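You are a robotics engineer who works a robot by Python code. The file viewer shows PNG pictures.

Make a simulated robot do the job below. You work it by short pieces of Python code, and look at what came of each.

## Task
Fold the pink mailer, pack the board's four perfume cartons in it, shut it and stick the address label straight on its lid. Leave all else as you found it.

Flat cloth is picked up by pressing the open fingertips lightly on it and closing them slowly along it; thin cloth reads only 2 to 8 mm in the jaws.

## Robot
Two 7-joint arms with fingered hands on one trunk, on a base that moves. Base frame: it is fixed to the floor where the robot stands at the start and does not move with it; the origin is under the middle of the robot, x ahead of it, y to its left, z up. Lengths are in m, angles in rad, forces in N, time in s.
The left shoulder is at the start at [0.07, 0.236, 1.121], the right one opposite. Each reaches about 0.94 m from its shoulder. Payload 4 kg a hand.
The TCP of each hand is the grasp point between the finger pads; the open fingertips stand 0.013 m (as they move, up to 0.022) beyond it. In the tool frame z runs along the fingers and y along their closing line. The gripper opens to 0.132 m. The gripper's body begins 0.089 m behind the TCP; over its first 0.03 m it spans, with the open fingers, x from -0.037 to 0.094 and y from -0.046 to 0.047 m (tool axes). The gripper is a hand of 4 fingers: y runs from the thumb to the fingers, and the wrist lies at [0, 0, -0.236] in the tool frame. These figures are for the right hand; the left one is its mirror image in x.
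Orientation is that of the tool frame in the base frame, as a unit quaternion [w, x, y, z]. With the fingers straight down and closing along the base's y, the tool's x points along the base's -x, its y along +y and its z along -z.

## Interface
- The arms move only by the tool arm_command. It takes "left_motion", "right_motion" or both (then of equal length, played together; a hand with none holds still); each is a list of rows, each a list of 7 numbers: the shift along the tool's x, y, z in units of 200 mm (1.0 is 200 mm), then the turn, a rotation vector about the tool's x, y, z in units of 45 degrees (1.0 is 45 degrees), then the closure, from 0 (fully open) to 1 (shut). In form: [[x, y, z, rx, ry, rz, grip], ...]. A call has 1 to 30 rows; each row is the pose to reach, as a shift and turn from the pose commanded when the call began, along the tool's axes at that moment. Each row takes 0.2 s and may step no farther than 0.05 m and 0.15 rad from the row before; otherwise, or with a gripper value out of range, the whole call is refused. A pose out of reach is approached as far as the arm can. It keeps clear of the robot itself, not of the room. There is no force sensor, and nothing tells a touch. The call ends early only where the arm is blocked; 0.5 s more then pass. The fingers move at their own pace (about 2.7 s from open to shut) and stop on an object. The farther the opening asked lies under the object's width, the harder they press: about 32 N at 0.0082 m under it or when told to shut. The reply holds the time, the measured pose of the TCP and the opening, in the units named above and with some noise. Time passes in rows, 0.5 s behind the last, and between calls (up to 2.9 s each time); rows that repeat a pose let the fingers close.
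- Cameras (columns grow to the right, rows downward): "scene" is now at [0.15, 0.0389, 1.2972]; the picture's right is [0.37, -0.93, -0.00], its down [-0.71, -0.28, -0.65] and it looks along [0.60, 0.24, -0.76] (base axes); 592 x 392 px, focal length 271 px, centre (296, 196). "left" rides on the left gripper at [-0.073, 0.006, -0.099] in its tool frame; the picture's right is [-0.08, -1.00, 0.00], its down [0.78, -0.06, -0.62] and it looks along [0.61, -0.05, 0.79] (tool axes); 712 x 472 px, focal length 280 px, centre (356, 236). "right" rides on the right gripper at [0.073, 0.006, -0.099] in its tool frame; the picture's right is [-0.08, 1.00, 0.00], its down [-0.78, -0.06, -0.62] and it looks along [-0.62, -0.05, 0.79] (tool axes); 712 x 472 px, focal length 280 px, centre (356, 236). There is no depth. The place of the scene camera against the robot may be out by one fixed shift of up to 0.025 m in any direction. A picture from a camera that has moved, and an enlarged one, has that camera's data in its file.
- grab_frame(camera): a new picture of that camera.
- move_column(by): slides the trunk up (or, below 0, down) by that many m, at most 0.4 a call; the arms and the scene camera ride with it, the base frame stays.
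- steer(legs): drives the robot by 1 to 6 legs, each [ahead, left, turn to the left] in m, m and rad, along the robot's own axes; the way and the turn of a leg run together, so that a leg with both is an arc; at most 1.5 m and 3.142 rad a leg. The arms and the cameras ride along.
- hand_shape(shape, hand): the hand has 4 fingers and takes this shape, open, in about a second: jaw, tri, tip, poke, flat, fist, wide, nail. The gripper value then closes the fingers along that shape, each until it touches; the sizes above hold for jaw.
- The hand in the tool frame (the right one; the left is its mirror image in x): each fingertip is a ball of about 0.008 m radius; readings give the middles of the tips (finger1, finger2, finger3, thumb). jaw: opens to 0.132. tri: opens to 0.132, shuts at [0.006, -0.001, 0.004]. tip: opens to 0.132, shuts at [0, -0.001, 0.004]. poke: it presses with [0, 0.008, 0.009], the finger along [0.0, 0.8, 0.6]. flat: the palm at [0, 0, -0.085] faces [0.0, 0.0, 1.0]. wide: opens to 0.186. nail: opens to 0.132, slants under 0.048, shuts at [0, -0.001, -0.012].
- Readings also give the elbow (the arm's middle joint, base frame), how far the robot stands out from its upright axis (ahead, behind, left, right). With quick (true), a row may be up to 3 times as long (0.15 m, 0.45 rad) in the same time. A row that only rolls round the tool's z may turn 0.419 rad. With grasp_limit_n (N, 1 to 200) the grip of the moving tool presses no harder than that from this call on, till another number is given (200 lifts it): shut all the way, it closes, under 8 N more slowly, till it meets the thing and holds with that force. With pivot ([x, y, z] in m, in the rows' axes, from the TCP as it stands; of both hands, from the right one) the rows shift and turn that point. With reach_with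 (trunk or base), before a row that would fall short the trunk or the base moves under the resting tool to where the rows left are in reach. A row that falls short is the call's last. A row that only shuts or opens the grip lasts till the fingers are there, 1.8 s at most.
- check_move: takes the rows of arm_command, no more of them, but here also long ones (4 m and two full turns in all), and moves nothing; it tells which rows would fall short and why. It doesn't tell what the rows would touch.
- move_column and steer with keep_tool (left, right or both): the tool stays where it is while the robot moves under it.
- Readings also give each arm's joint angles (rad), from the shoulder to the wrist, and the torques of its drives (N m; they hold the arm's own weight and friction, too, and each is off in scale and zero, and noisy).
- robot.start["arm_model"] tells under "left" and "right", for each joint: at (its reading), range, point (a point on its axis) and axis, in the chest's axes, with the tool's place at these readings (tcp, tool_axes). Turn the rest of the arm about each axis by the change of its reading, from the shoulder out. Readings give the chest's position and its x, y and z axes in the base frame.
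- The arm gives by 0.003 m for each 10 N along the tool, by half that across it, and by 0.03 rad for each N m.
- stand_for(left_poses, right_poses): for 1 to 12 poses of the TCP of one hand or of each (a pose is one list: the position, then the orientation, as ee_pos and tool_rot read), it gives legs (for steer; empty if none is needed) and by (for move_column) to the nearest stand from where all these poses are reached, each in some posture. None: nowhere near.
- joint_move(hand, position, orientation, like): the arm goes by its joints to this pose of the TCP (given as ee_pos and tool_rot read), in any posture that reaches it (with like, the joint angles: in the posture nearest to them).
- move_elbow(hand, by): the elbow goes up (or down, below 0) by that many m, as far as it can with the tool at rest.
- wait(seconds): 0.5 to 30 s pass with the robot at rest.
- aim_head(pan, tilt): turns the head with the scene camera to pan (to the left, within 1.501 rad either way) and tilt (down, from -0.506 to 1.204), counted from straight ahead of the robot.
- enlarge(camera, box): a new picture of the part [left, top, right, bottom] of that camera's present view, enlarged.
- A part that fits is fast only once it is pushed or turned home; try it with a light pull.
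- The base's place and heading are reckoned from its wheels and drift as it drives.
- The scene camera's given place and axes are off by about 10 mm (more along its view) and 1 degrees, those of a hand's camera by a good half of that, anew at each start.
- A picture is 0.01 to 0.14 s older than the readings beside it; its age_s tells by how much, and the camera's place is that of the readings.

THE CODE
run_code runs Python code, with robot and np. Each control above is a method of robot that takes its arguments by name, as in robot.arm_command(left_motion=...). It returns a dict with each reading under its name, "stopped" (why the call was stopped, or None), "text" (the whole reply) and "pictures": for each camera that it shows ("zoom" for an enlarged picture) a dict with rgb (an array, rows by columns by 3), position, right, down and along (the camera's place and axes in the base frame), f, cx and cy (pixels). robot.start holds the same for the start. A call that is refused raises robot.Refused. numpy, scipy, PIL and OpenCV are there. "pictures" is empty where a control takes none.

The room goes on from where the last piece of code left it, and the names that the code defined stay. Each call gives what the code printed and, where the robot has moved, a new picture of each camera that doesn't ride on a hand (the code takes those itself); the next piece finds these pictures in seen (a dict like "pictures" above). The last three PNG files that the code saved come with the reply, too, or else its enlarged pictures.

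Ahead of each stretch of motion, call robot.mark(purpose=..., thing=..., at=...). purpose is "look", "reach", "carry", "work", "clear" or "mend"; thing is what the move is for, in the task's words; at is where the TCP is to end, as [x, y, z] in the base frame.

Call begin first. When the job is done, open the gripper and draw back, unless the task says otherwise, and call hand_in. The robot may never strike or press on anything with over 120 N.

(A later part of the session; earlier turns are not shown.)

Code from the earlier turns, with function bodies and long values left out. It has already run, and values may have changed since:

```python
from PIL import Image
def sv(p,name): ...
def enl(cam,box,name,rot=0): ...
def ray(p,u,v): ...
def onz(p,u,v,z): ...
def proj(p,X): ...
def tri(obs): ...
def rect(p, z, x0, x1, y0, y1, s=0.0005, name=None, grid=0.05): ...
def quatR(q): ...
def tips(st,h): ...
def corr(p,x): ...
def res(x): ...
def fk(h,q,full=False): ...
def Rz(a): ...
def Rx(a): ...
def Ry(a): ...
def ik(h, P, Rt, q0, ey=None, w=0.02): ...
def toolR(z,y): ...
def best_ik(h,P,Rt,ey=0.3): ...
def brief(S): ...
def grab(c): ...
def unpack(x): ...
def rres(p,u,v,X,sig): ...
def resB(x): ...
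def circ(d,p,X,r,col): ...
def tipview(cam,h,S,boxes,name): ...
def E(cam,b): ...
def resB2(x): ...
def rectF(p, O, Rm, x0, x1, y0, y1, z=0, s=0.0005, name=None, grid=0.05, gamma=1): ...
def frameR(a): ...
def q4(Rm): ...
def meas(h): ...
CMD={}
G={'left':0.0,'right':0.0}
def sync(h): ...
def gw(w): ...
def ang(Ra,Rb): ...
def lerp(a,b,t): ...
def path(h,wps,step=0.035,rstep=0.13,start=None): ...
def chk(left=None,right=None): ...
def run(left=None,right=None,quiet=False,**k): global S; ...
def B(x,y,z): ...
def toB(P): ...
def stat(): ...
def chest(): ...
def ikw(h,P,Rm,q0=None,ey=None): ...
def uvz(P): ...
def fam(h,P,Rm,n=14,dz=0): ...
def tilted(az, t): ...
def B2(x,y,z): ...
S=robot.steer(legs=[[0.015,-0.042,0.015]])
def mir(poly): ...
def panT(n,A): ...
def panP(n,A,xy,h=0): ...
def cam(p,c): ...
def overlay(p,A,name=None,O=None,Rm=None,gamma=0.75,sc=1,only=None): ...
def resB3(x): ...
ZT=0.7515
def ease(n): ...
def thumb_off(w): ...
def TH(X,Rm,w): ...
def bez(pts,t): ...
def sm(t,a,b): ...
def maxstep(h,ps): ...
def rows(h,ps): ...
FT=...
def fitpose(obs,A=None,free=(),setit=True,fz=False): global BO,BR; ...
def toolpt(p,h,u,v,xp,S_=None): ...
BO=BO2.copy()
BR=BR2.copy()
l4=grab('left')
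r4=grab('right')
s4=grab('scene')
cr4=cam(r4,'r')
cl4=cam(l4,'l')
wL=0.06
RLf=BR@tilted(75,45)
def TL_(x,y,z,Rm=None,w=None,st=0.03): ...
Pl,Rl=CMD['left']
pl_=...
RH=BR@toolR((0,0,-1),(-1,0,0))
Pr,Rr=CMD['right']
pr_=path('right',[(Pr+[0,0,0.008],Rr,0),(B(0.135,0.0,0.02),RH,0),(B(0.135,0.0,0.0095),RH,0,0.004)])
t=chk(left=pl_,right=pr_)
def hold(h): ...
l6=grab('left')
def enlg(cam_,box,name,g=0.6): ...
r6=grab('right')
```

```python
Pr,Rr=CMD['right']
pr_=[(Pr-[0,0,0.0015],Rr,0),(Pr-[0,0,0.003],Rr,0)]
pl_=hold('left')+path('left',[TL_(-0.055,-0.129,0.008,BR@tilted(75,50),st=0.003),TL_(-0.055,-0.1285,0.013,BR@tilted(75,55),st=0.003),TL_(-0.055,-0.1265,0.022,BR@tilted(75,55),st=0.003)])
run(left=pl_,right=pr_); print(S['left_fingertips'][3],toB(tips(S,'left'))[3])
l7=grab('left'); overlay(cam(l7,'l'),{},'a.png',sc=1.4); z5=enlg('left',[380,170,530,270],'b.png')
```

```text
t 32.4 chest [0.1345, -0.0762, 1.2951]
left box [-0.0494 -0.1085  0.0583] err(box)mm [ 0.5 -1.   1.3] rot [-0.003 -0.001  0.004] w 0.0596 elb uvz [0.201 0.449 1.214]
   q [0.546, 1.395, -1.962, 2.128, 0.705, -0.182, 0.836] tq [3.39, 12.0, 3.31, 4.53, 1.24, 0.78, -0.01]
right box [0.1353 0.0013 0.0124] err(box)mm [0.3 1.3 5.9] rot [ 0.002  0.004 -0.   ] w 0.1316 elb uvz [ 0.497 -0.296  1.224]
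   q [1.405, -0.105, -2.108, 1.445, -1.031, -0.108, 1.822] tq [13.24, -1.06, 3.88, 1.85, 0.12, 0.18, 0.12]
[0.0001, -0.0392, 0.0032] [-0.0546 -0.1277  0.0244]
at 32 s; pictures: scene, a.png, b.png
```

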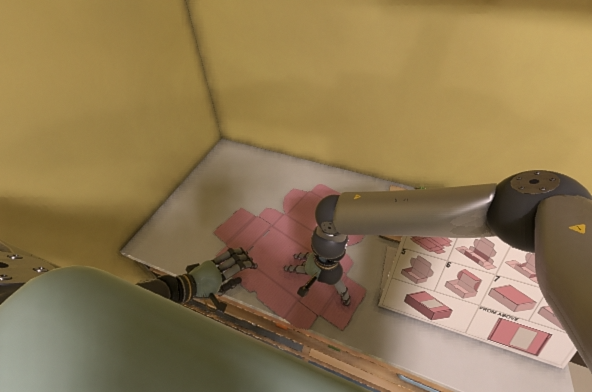

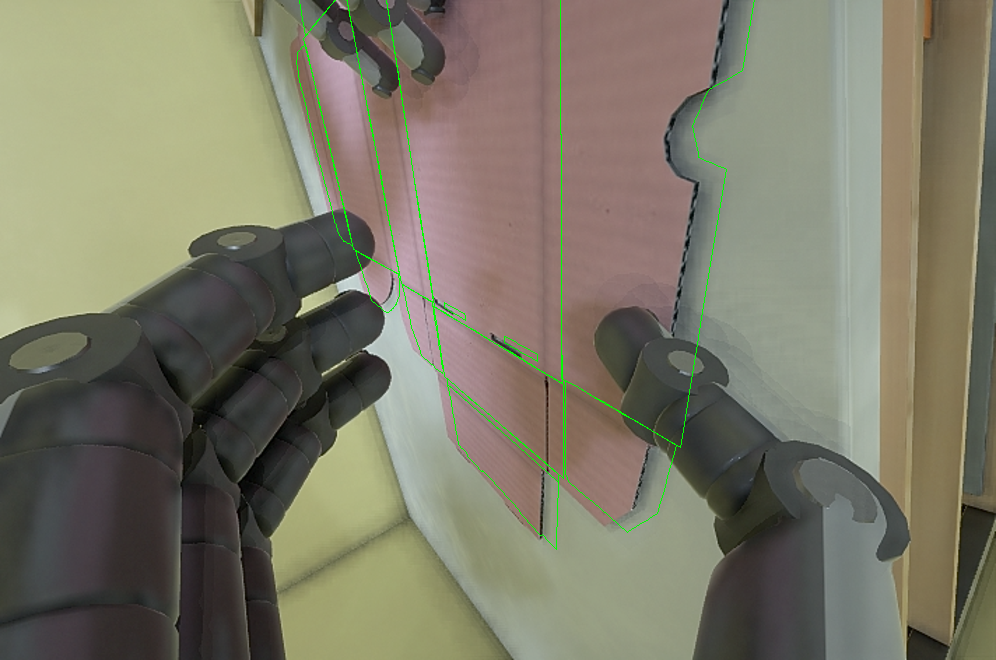

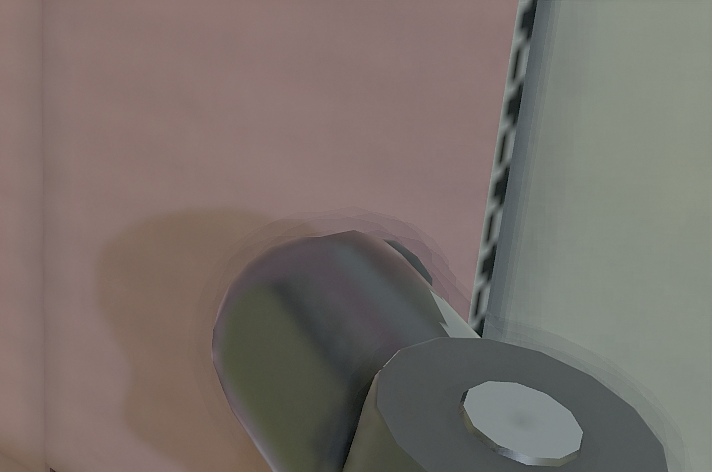

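```python
za7=enlg('left',[300,230,500,400],'a.png',0.8)
zb7=enlg('left',[380,0,580,160],'b.png',0.8)
r7=grab('right'); overlay(cam(r7,'r'),{},'c.png',sc=1.4);
```

```text
at 32 s; pictures: a.png, b.png, c.png
```

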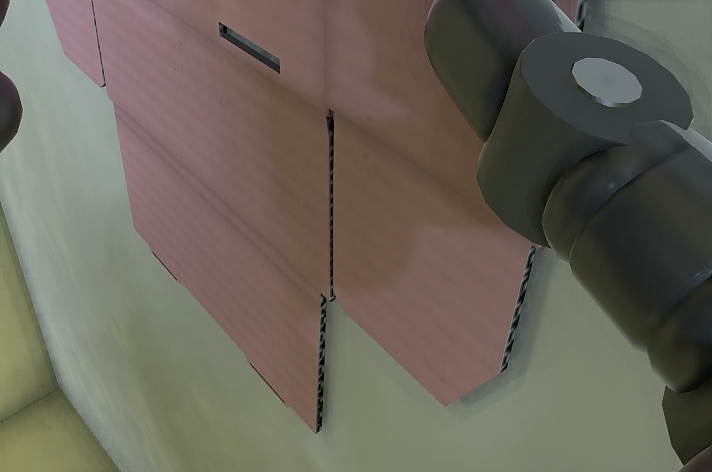

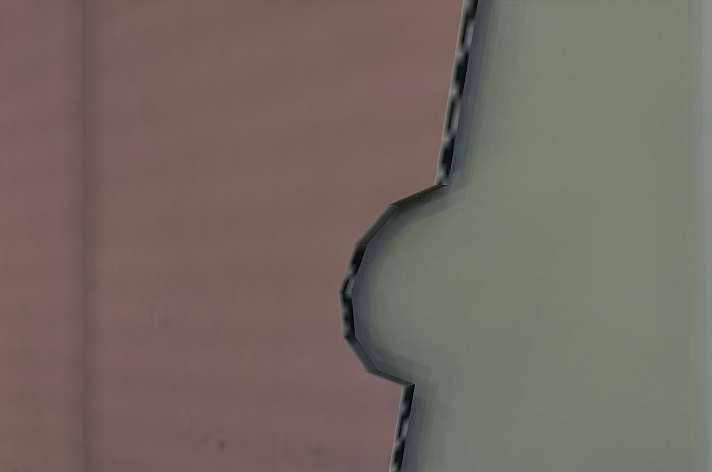

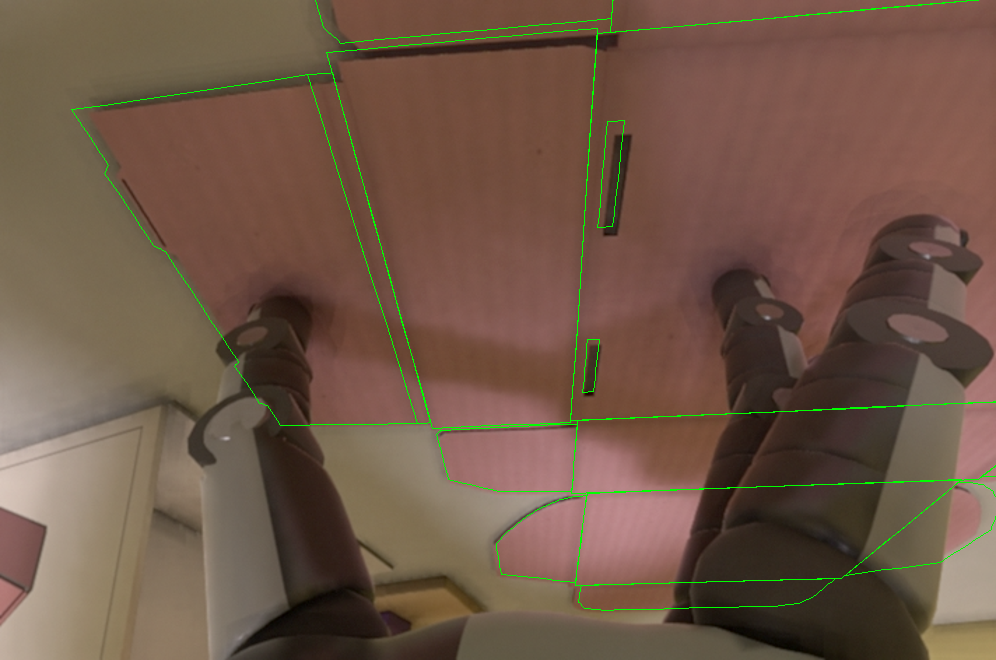

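```python
FT.update({'eFL1':('eFL',(-0.170,-0.113)),'eFL2':('eFL',(-0.145,-0.126)),'nR':('front',(0.011,-0.131)),'nL':('front',(-0.011,-0.131))})
ca,cb,cr7=cam(za7,'l'),cam(zb7,'l'),cam(r7,'r')
A=fitpose([('iFL',ca,316,432),('iBL',ca,135,229),('sFL',ca,250,48),('cFL',ca,328,112),('eFL1',ca,446,405),('eFL2',ca,499,372),('nR',cb,437,186),('nL',cb,402,383),('sFR',cr7,618/1.4,187/1.4),('sBR',cr7,591/1.4,368/1.4),('iFR',cr7,91/1.4,112/1.4)],free=('front',))
print([toB(onz(cb,u,v,ZT)) for u,v in ((463,0),(437,186),(402,383),(389,470))],[toB(onz(cb,u,v,ZT)) for u,v in ((85,20),(85,450))])
R68=BR@tilted(80,67)
pl_=path('left',[TL_(-0.055,-0.146,0.02,BR@tilted(78,62),st=0.012),TL_(-0.055,-0.146,0.0065,R68,st=0.006),TL_(-0.055,-0.134,0.0055,R68,st=0.004)])
t=chk(left=pl_)
if t.startswith('every'):
    run(left=pl_,right=hold('right')); print(S['left_fingertips'][3],toB(tips(S,'left'))[3])
    l8=grab('left'); overlay(cam(l8,'l'),{},'a.png',sc=1.4); z5=enlg('left',[410,185,510,251],'b.png')
```

```text
pose uvz [0.55  0.073 0.752] yaw rel table -16.5 shift(box) [-1.   6.4  0.1] {'front': 2.6} res mm [2.4 2.8 1.9 2.2 0.9 0.7 1.9 2.  1.1 2.3 1.2]
[array([ 0.0307, -0.1293, -0.0001]), array([ 0.013 , -0.1298, -0.0001]), array([-0.0094, -0.1293, -0.0001]), array([-0.0209, -0.1295, -0.0001])] [array([ 0.0423, -0.0659, -0.0001]), array([-0.0257, -0.0653, -0.0001])]
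every row is in reach
left fingertips at the last pose, as now bent (base frame): [[0.37, 0.296, 0.831], [0.371, 0.319, 0.831], [0.372, 0.342, 0.831], [0.339, 0.321, 0.761]]
t 34.7 chest [0.134, -0.0752, 1.3016]
left box [-0.0536 -0.1246  0.0465] err(box)mm [-0.7 -2.4  2.7] rot [-0.007 -0.     0.004] w 0.0604 elb uvz [0.211 0.425 1.165]
   q [0.407, 1.234, -2.012, 1.911, 1.072, -0.009, 0.857] tq [5.11, 10.11, 3.52, 4.73, 1.49, 0.94, -0.07]
right box [ 0.1345 -0.0014  0.014 ] err(box)mm [-1.7  1.1  7.6] rot [ 0.004  0.004 -0.004] w 0.132 elb uvz [ 0.495 -0.296  1.223]
   q [1.398, -0.108, -2.114, 1.433, -1.026, -0.108, 1.817] tq [10.95, -2.06, 2.98, 1.45, 0.07, 0.45, 0.08]
[-0.0004, -0.0402, 0.0031] [-0.0554 -0.1376  0.0084]
at 35 s; pictures: scene, a.png, b.png
```

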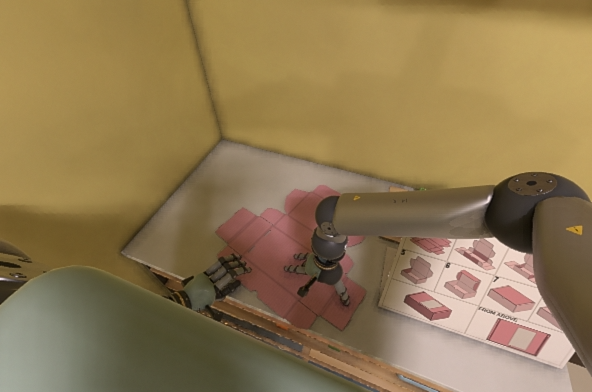

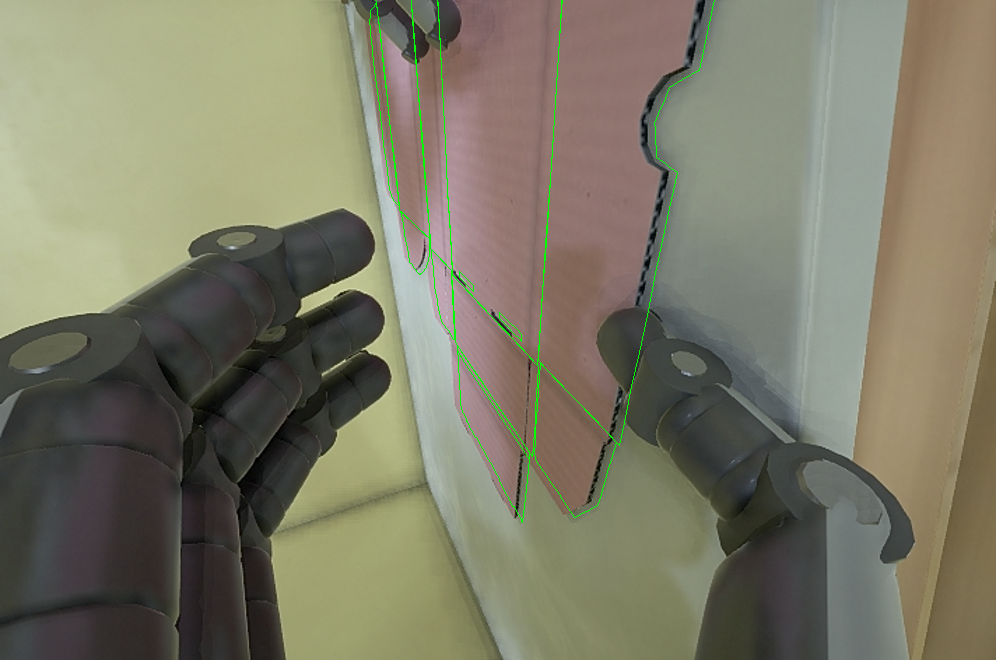

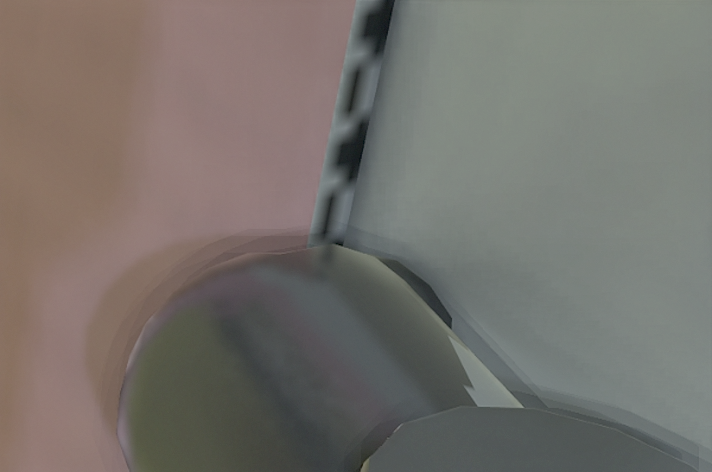

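```python
def onplane(p,u,v,ax,val):
    o,d=ray(p,u,v); o=toB(o); d=d@BR; return o+d*(val-o[ax])/d[ax]
c5=cam(z5,'l')
for top,bot in (((309,243),(344,243)),((357,0),(394,0))):
    X=onplane(c5,*top,2,0); print(X,onplane(c5,*bot,1,X[1]))
print(toB(c5['position']))
z8=enlg('left',[400,320,470,385],'a.png')
z8b=enlg('scene',[205,265,265,305],'b.png')
```

```text
[-0.0509 -0.1255  0.    ] [-0.0515 -0.1255 -0.0029]
[-0.0353 -0.1256  0.    ] [-0.0357 -0.1256 -0.0029]
[ 0.0018 -0.2102  0.0848]
at 35 s; pictures: a.png, b.png
```

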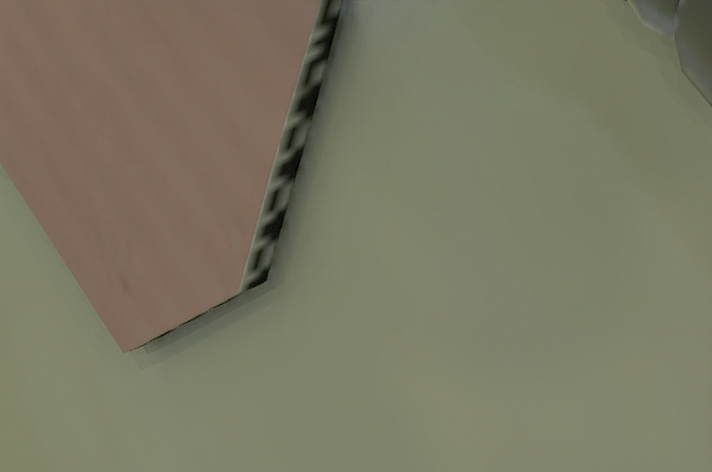

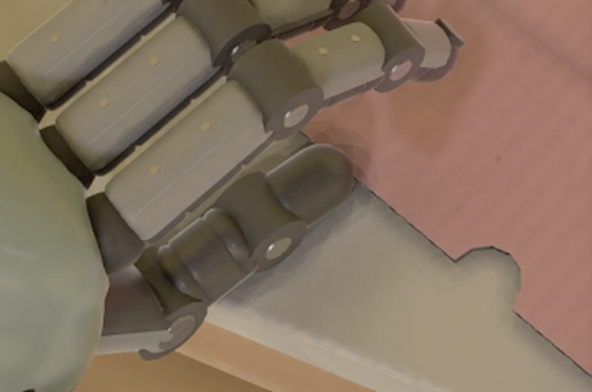

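```python
r8=grab('right')
a=np.clip((r7['rgb']/255.)**.7*255,0,255).astype(np.uint8);b=np.clip((r8['rgb']/255.)**.7*255,0,255).astype(np.uint8)
m=np.stack([a[...,0],b[...,0],b[...,0]],-1); Image.fromarray(m).resize((1068,708)).save('a.png')
i1=rectF(cam(l7,'l'),BO,BR,-0.25,0.06,-0.15,0.08,s=0.0004,gamma=0.8); i2=rectF(cam(l8,'l'),BO,BR,-0.25,0.06,-0.15,0.08,s=0.0004,gamma=0.8)
Image.fromarray(np.hstack([np.array(i1),np.array(i2)])).save('b.png')
```

```text
at 35 s; pictures: a.png, b.png
```

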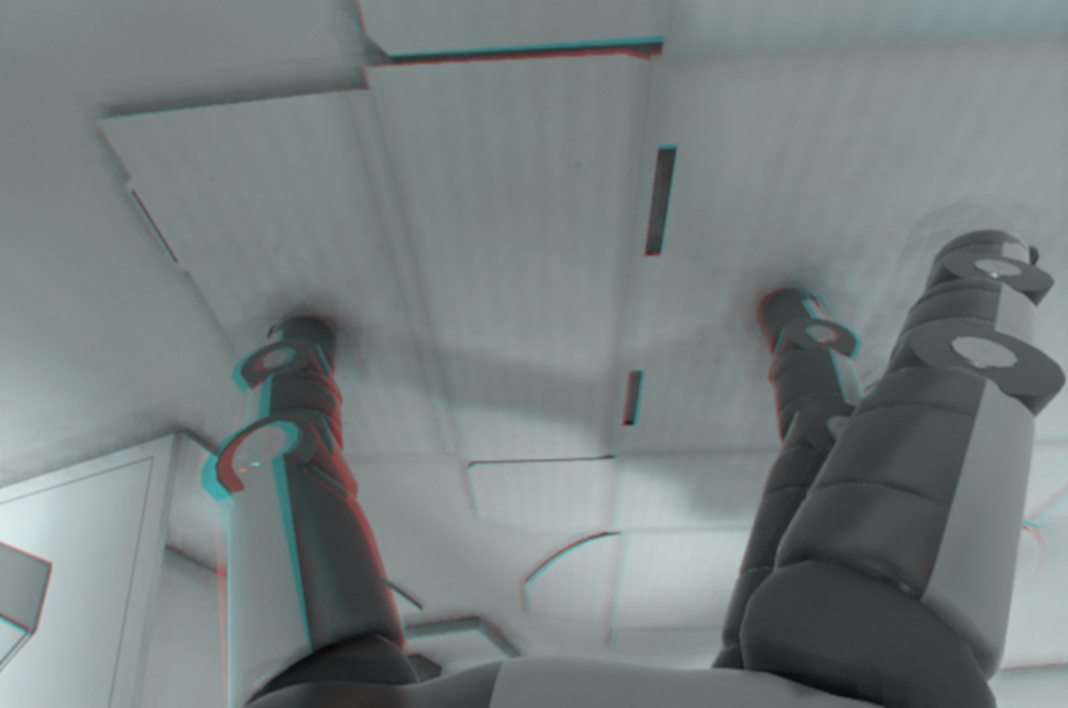

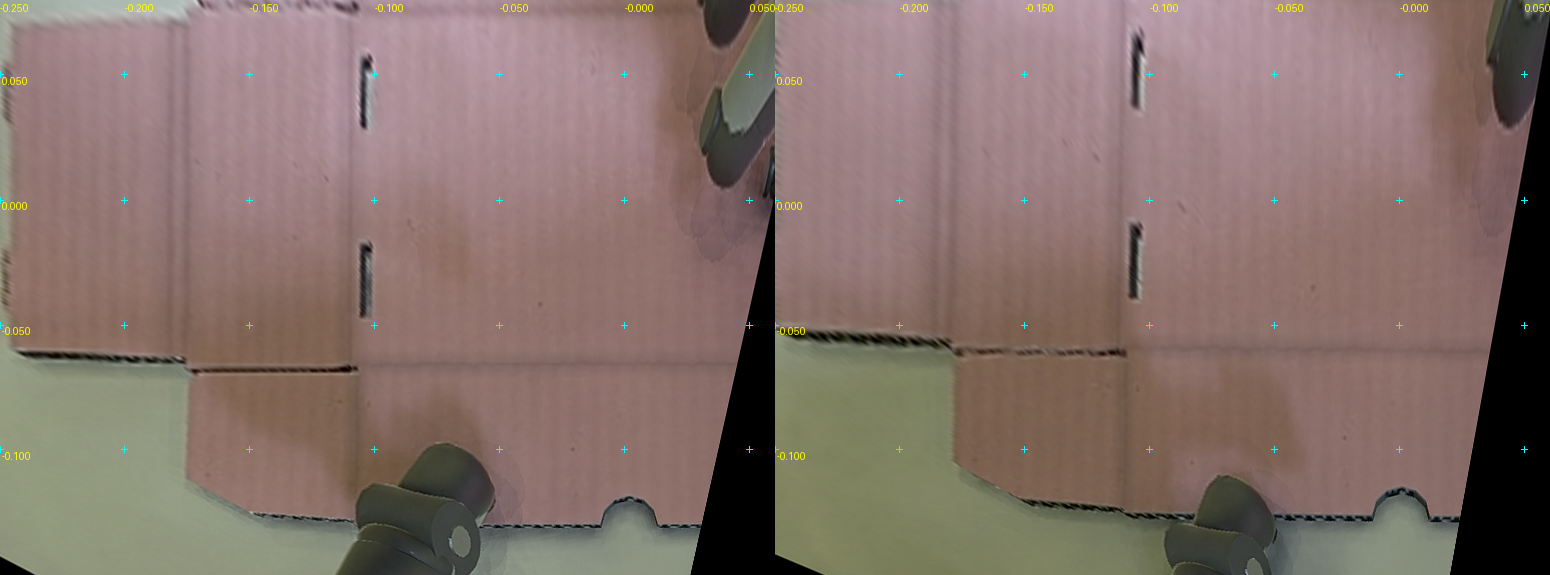

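```python
run(left=path('left',[TL_(-0.055,-0.128,0.006,R68,st=0.002)]),right=hold('right')); print(S['left_fingertips'][3],toB(tips(S,'left'))[3])
l9=grab('left'); overlay(cam(l9,'l'),{},'a.png',sc=1.4); z5=enlg('left',[410,185,510,251],'b.png')
r9=grab('right');b=np.clip((r9['rgb']/255.)**.7*255,0,255).astype(np.uint8);a=np.clip((r8['rgb']/255.)**.7*255,0,255).astype(np.uint8)
Image.fromarray(np.stack([a[...,0],b[...,0],b[...,0]],-1)).save('c.png')
```

```text
t 36.0 chest [0.1341, -0.0752, 1.3016]
left box [-0.053  -0.1212  0.0467] err(box)mm [-0.1 -4.9  2.4] rot [-0.008  0.004  0.002] w 0.0605 elb uvz [0.21  0.426 1.166]
   q [0.417, 1.234, -2.005, 1.915, 1.058, -0.021, 0.857] tq [5.84, 9.58, 4.2, 4.85, 1.68, 1.29, -0.01]
right box [ 0.1348 -0.001   0.0138] err(box)mm [-1.3  1.6  7.4] rot [ 0.004  0.01  -0.008] w 0.1305 elb uvz [ 0.497 -0.299  1.227]
   q [1.396, -0.105, -2.114, 1.436, -1.023, -0.112, 1.82] tq [11.99, -2.3, 3.21, 2.01, 0.47, 0.42, -0.1]
[0.0, -0.0406, 0.0032] [-0.0554 -0.1342  0.0082]
at 36 s; pictures: scene, a.png, b.png, c.png
```

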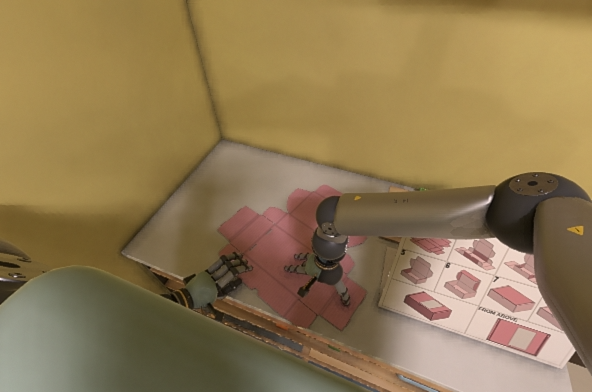

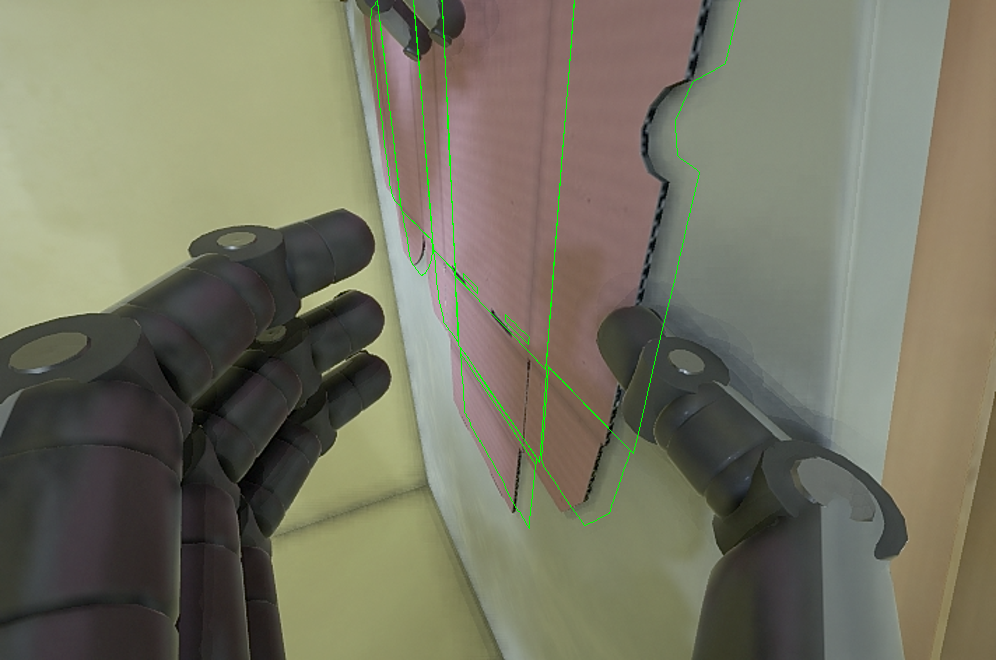

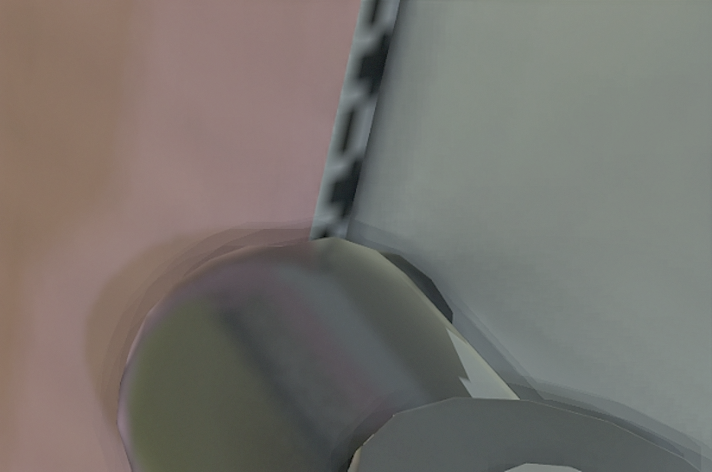

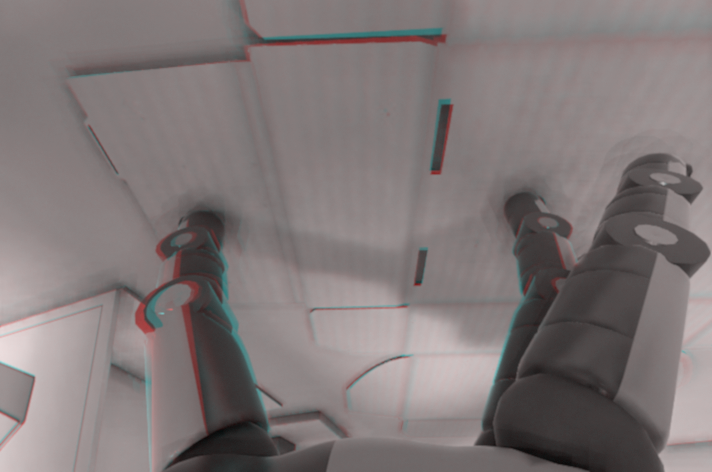

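```python
run(left=path('left',[TL_(-0.055,-0.128,0.012,R68,st=0.002),TL_(-0.055,-0.1265,0.020,R68,st=0.003),TL_(-0.055,-0.124,0.027,R68,st=0.003)]),right=hold('right')); print(S['left_fingertips'][3],toB(tips(S,'left'))[3])
l10=grab('left'); overlay(cam(l10,'l'),{},'a.png',sc=1.4); z5=enlg('left',[410,185,510,251],'b.png')
```

```text
t 38.1 chest [0.1338, -0.0757, 1.3008]
left box [-0.0522 -0.1123  0.0666] err(box)mm [ 0.7 -0.1  1.3] rot [ 0.002 -0.     0.   ] w 0.0598 elb uvz [0.208 0.432 1.179]
   q [0.433, 1.276, -1.993, 1.981, 1.035, -0.023, 0.834] tq [3.69, 12.47, 2.11, 4.6, 1.27, 0.74, -0.07]
right box [ 0.135  -0.0005  0.0142] err(box)mm [-1.2  2.1  7.8] rot [ 0.004  0.006 -0.008] w 0.1321 elb uvz [ 0.496 -0.3    1.227]
   q [1.398, -0.105, -2.114, 1.436, -1.026, -0.11, 1.822] tq [11.33, -2.1, 3.63, 1.66, 0.58, 0.37, 0.0]
[0.0, -0.0406, 0.0032] [-0.0545 -0.125   0.028 ]
at 38 s; pictures: scene, a.png, b.png
```

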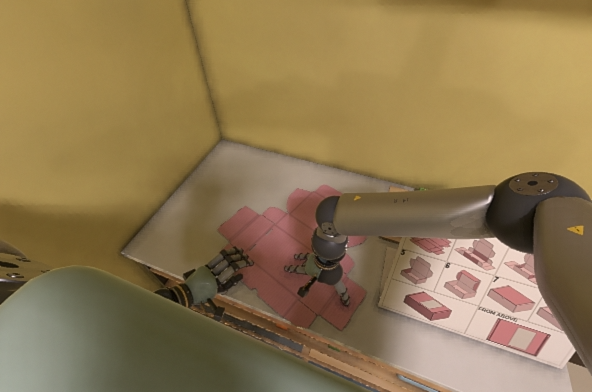

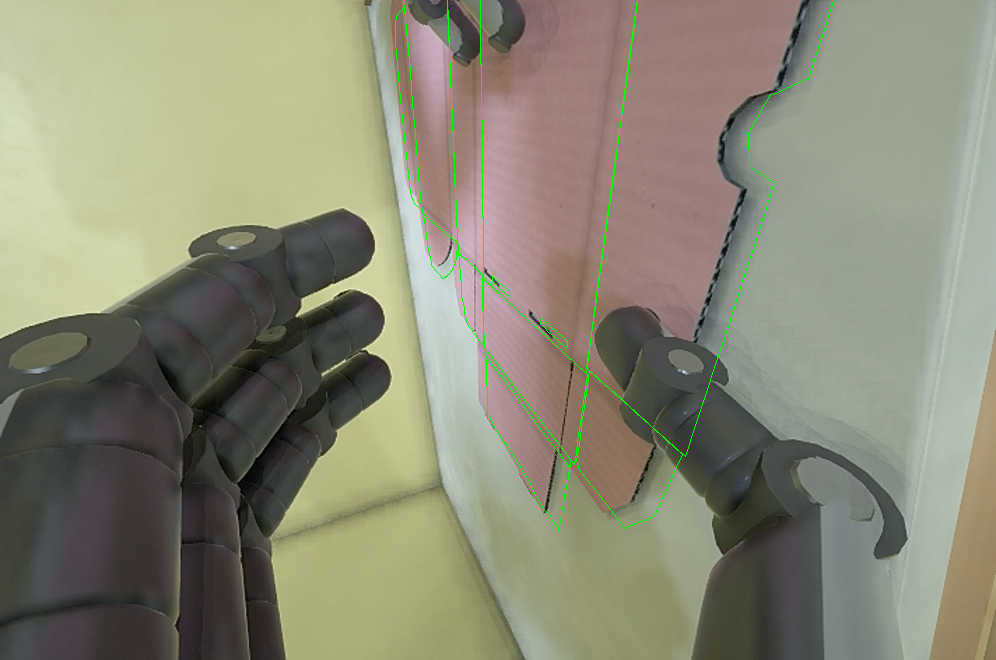

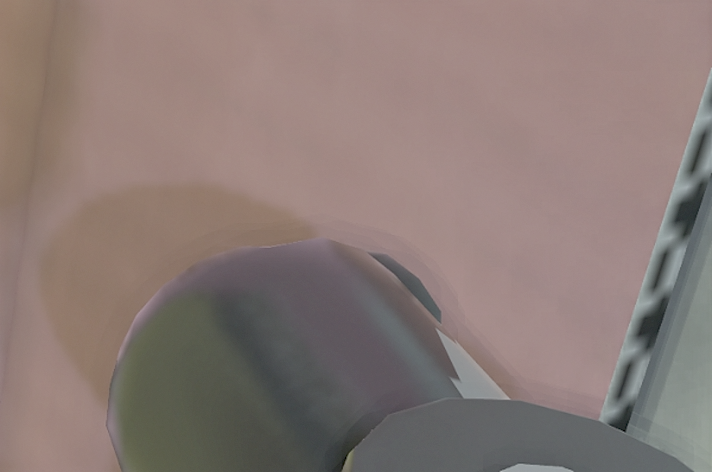

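```python
robot.mark(purpose='mend',thing='pink mailer: front wall',at=list(B(-0.055,-0.125,0.04)))
Pr,Rr=CMD['right']
run(left=path('left',[(B(-0.055,-0.122,0.045),BR@tilted(85,12),0.3)]),right=[(Pr+[0,0,0.003],Rr,0)],quiet=True)
S=robot.hand_shape(shape='nail',hand='left'); G['left']=0
run(left=[(CMD['left'][0],CMD['left'][1],gw(0.035))],right=hold('right')); print(S['left_fingertips'],toB(tips(S,'left')))
l11=grab('left'); Image.fromarray(np.clip((l11['rgb']/255.)**.6*255,0,255).astype(np.uint8)).save('a.png')
z11=enlg('left',[230,170,500,350],'b.png')
```

```text
t 43.8 chest [0.1367, -0.0758, 1.3007]
left box [-0.0543 -0.1218  0.047 ] err(box)mm [0.7 0.2 2. ] rot [ 0.004 -0.002  0.003] w 0.034 elb uvz [0.282 0.428 1.222]
   q [1.025, 1.244, -1.726, 2.218, -0.866, -0.62, 1.936] tq [9.51, 6.3, 6.53, 3.94, 0.31, 0.04, 0.02]
right box [ 0.1363 -0.0007  0.0118] err(box)mm [0.1 1.8 2.4] rot [ 0.004 -0.002 -0.   ] w 0.1307 elb uvz [ 0.494 -0.296  1.225]
   q [1.4, -0.108, -2.112, 1.438, -1.033, -0.108, 1.819] tq [14.57, -1.98, 4.47, 0.97, -0.09, 0.15, 0.11]
[[-0.0229, 0.1011, -0.0111], [-0.0009, 0.0254, -0.0108], [0.0233, 0.1012, -0.0105], [-0.0004, -0.028, -0.0125]] [[-0.0234 -0.0277  0.0794]
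 [-0.0515 -0.0995  0.063 ]
 [-0.0694 -0.0235  0.0788]
 [-0.0564 -0.1518  0.0533]]
at 44 s; pictures: scene, a.png, b.png
```

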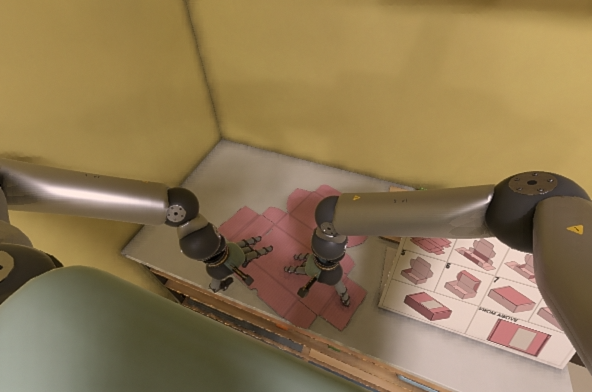

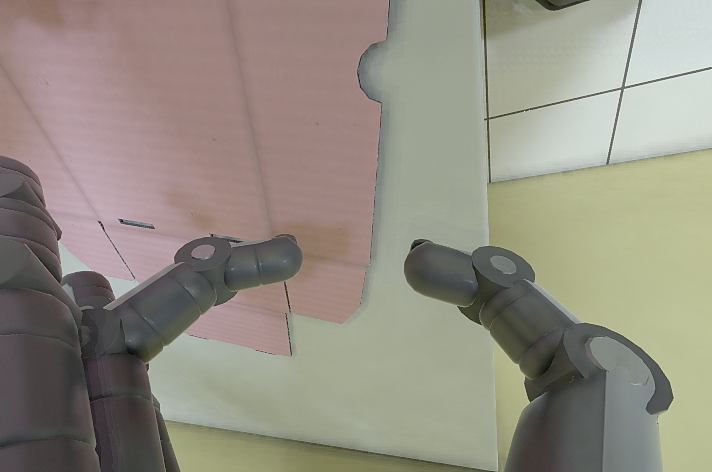

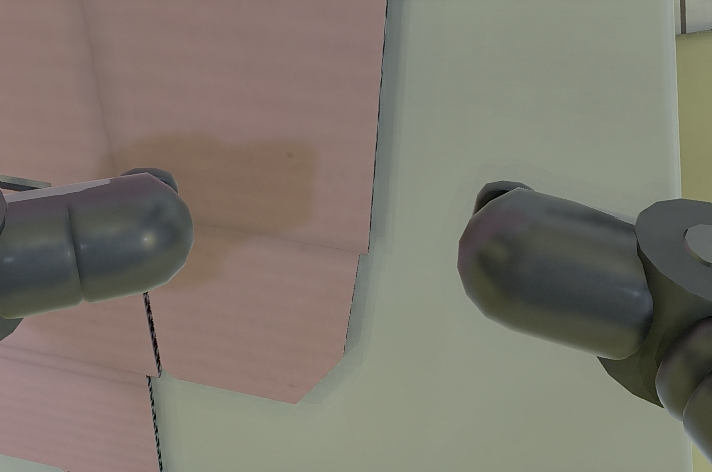

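```python
cl=cam(l11,'l'); cz=cam(z11,'l')
td=toolpt(cl,'left',503,264,-0.0115); fd=toolpt(cl,'left',203,252,-0.0105)
ft=np.array(S['left_fingertips'])
print(td,fd,'pip',toolpt(cl,'left',622,362,-0.013))
print('slant thumb',np.degrees(np.arctan2(ft[3,1]-td[1],ft[3,2]-td[2])),np.linalg.norm((ft[3]-td)[1:]),'finger',np.degrees(np.arctan2(fd[1]-ft[1,1],ft[1,2]-fd[2])),np.linalg.norm((ft[1]-fd)[1:]))
za=enlg('left',[395,222,455,282],'a.png',0.5); zb=enlg('left',[255,215,315,285],'b.png',0.5)
zc=enlg('scene',[195,225,285,300],'c.png',0.7)
```

```text
[-0.0115 -0.0447 -0.0198] [-0.0105  0.0471 -0.0208] pip [-0.013  -0.0575 -0.0519]
slant thumb 66.3176569217355 0.018219576482466884 finger 65.27124921000198 0.02389769835186378
at 44 s; pictures: a.png, b.png, c.png
```

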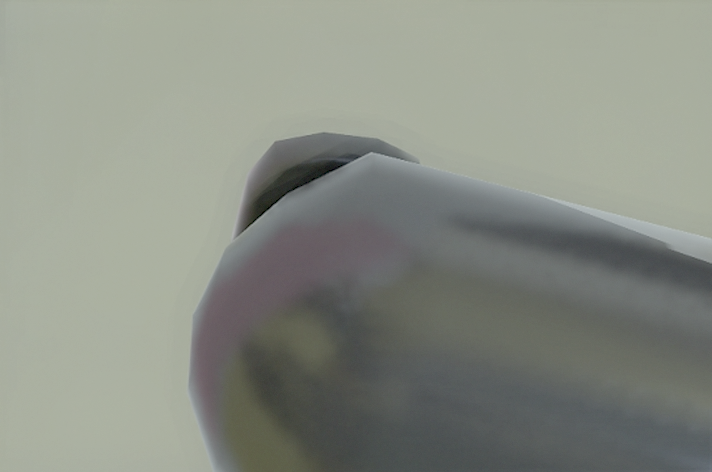

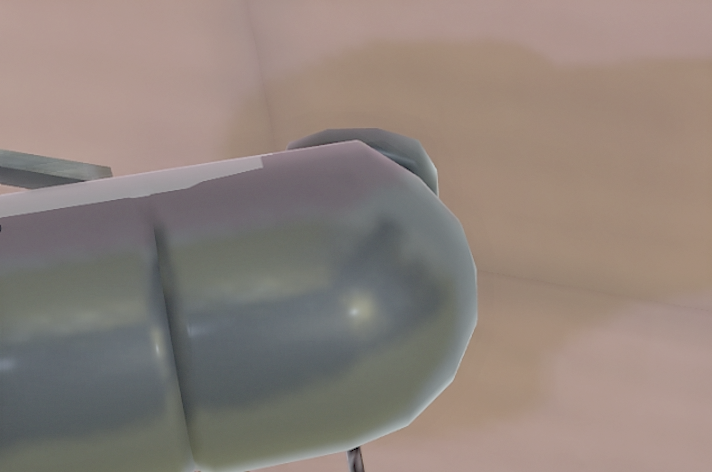

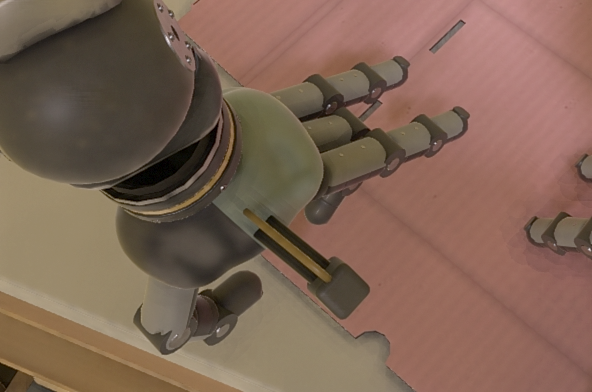

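```python
r11=grab('right'); overlay(cam(r11,'r'),{},'c.png',sc=1.2)
A=fitpose([('sFL',cl,137,223),('cFL',cl,273,235),('iFL',cl,290,355),('eFL1',cl,345,322),('eFL2',cl,361,304),('nR',cl,386,42),('nL',cl,381,103),('cBL',cl,100,222)][:1]+[('iFL',cl,290,355),('eFL1',cl,345,322),('eFL2',cl,361,304),('nR',cl,386,42),('nL',cl,381,103)],setit=False) if False else None
overlay(cl,{},'a.png',sc=1.4)
print([toB(onz(cl,u,v,ZT)) for u,v in ((386,42),(381,103),(370,263),(290,355),(137,223))])
```

```text
[array([ 0.0085, -0.1233, -0.0001]), array([-0.0132, -0.1224, -0.0001]), array([-0.1061, -0.1198, -0.0001]), array([-0.2377, -0.0456, -0.0001]), array([-0.0987,  0.05  , -0.0001])]
at 44 s; pictures: c.png, a.png
```

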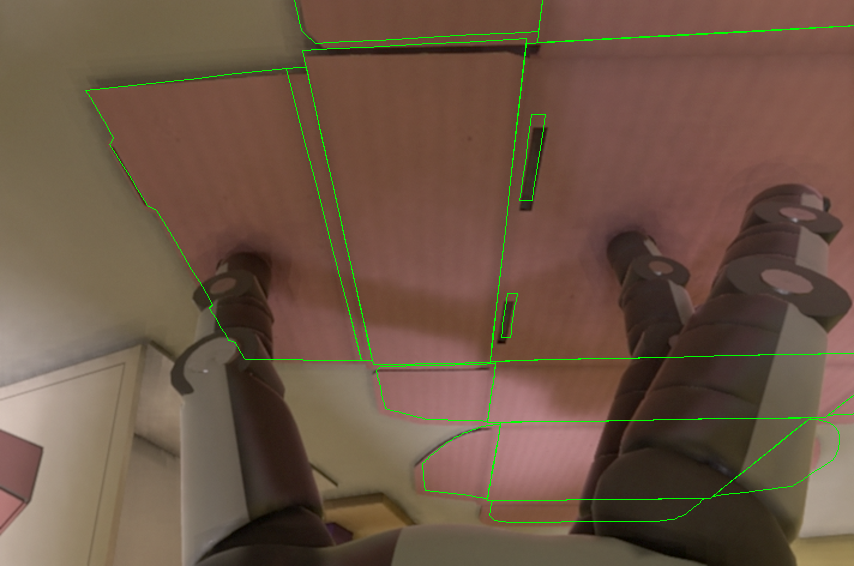

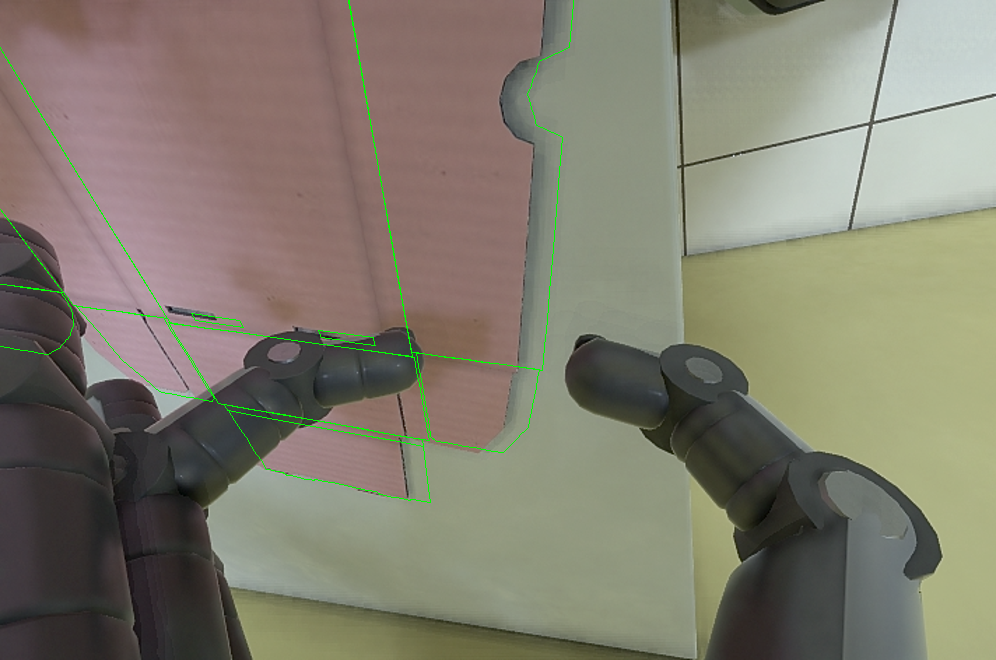

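```python
cr=cam(r11,'r')
A=fitpose([('sBL',cl,137,223),('iFL',cl,290,355),('eFL1',cl,345,322),('eFL2',cl,361,304),('nR',cl,386,42),('nL',cl,381,103),('sFR',cr,533/1.2,170/1.2),('sBR',cr,506/1.2,322/1.2),('iFR',cr,87/1.2,92/1.2)])
print([toB(onz(cl,u,v,ZT)) for u,v in ((386,42),(381,103),(370,263))])
SH={'left':'nail','right':'nail'}
def thumb_off(w,h='left'):
    return np.array([0,-(w/2+0.0105),-0.0122 if (SH[h]=='nail' and w<0.048) else 0.004])
def TH(X,Rm,w,h='left'): return X-Rm@thumb_off(w,h)
wL=0.042; RLf=BR@tilted(88,7)
Pr,Rr=CMD['right']
pl_=path('left',[TL_(-0.05,-0.147,0.016,st=0.02),TL_(-0.05,-0.147,0.0045,st=0.006),TL_(-0.05,-0.134,0.0045,st=0.003)])
run(left=pl_,right=[(Pr-[0,0,0.002],Rr,0),(Pr-[0,0,0.004],Rr,0)]); print(S['left_fingertips'],toB(tips(S,'left')))
l12=grab('left'); overlay(cam(l12,'l'),{},'a.png',sc=1.4); z5=enlg('left',[380,205,480,271],'b.png')
```

```text
pose uvz [0.557 0.069 0.752] yaw rel table -18.4 shift(box) [ 1.7  7.6 -0.1] {} res mm [2.  1.8 2.  0.9 0.5 0.8 1.8 2.1 0.8]
[array([ 0.0112, -0.1306, -0.    ]), array([-0.0104, -0.1304, -0.    ]), array([-0.1035, -0.131 , -0.    ])]
t 46.3 chest [0.1352, -0.0774, 1.3001]
left box [-0.0473 -0.1059 -0.0013] err(box)mm [ 1.5 -4.6  2.5] rot [-0.009  0.     0.007] w 0.0456 elb uvz [0.332 0.392 1.192]
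   q [1.026, 1.047, -1.747, 1.991, -0.937, -0.552, 2.0] tq [13.37, 3.59, 8.59, 2.42, 1.63, -0.17, 0.0]
right box [ 0.1345 -0.0045  0.0133] err(box)mm [-0.3  1.1  7.8] rot [ 0.006  0.002 -0.   ] w 0.132 elb uvz [ 0.498 -0.299  1.223]
   q [1.398, -0.106, -2.112, 1.436, -1.03, -0.11, 1.815] tq [12.04, -2.63, 3.58, 1.93, 0.76, 0.28, 0.15]
[[-0.0229, 0.1019, -0.0103], [0.0002, 0.0281, -0.0106], [0.0233, 0.1012, -0.0105], [-0.0003, -0.0347, -0.0115]] [[-0.0216 -0.0065  0.0204]
 [-0.0468 -0.0792  0.0124]
 [-0.0678 -0.0059  0.0206]
 [-0.048  -0.1417  0.0062]]
at 46 s; pictures: scene, a.png, b.png
```

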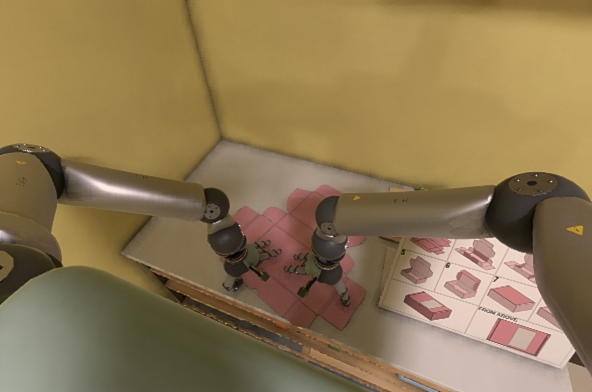

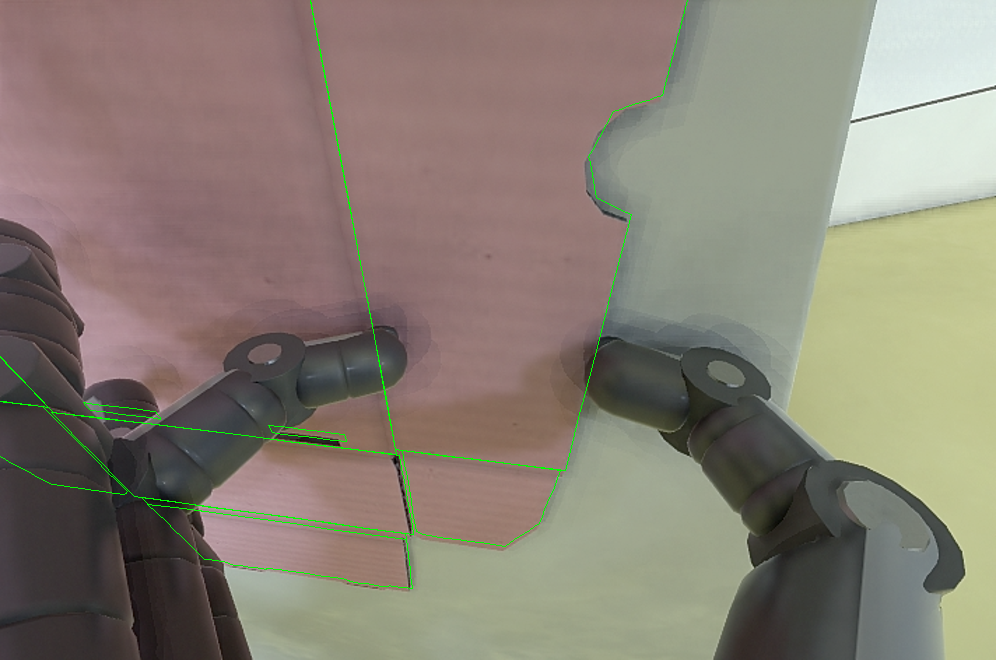

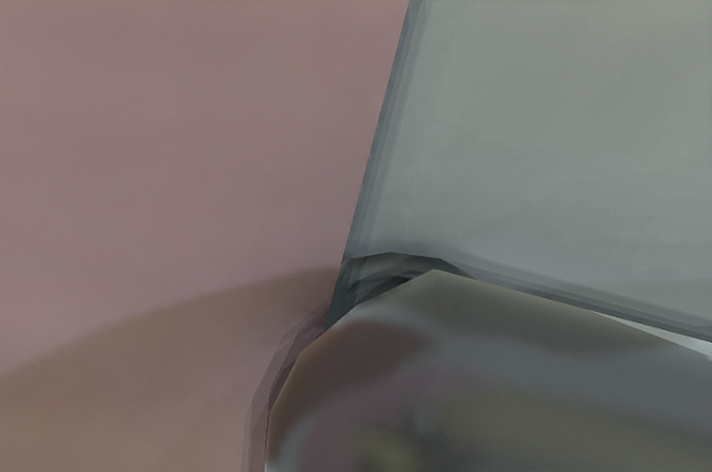

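```python
run(left=path('left',[TL_(-0.05,-0.134,0.013,st=0.003)]),right=hold('right')); print(S['left_fingertips'][3],toB(tips(S,'left'))[[1,3]])
l13=grab('left'); overlay(cam(l13,'l'),{},'a.png',sc=1.4); z5=enlg('left',[380,205,480,271],'b.png')
```

```text
t 47.4 chest [0.1358, -0.0759, 1.3004]
left box [-0.0496 -0.1029  0.005 ] err(box)mm [-0.7 -1.6  0.3] rot [-0.006  0.     0.007] w 0.0408 elb uvz [0.334 0.396 1.195]
   q [1.033, 1.058, -1.74, 2.011, -0.948, -0.552, 2.011] tq [14.33, 4.92, 9.06, 3.5, 1.36, -0.19, -0.07]
right box [ 0.1345 -0.0023  0.0118] err(box)mm [-0.3  3.3  6.3] rot [ 0.006 -0.    -0.006] w 0.1302 elb uvz [ 0.496 -0.298  1.225]
   q [1.396, -0.11, -2.112, 1.431, -1.033, -0.108, 1.82] tq [12.08, -2.33, 3.63, 1.87, 0.5, 0.38, 0.0]
[-0.0001, -0.0294, -0.0126] [[-0.049  -0.0762  0.0188]
 [-0.0504 -0.1336  0.0141]]
at 47 s; pictures: scene, a.png, b.png
```

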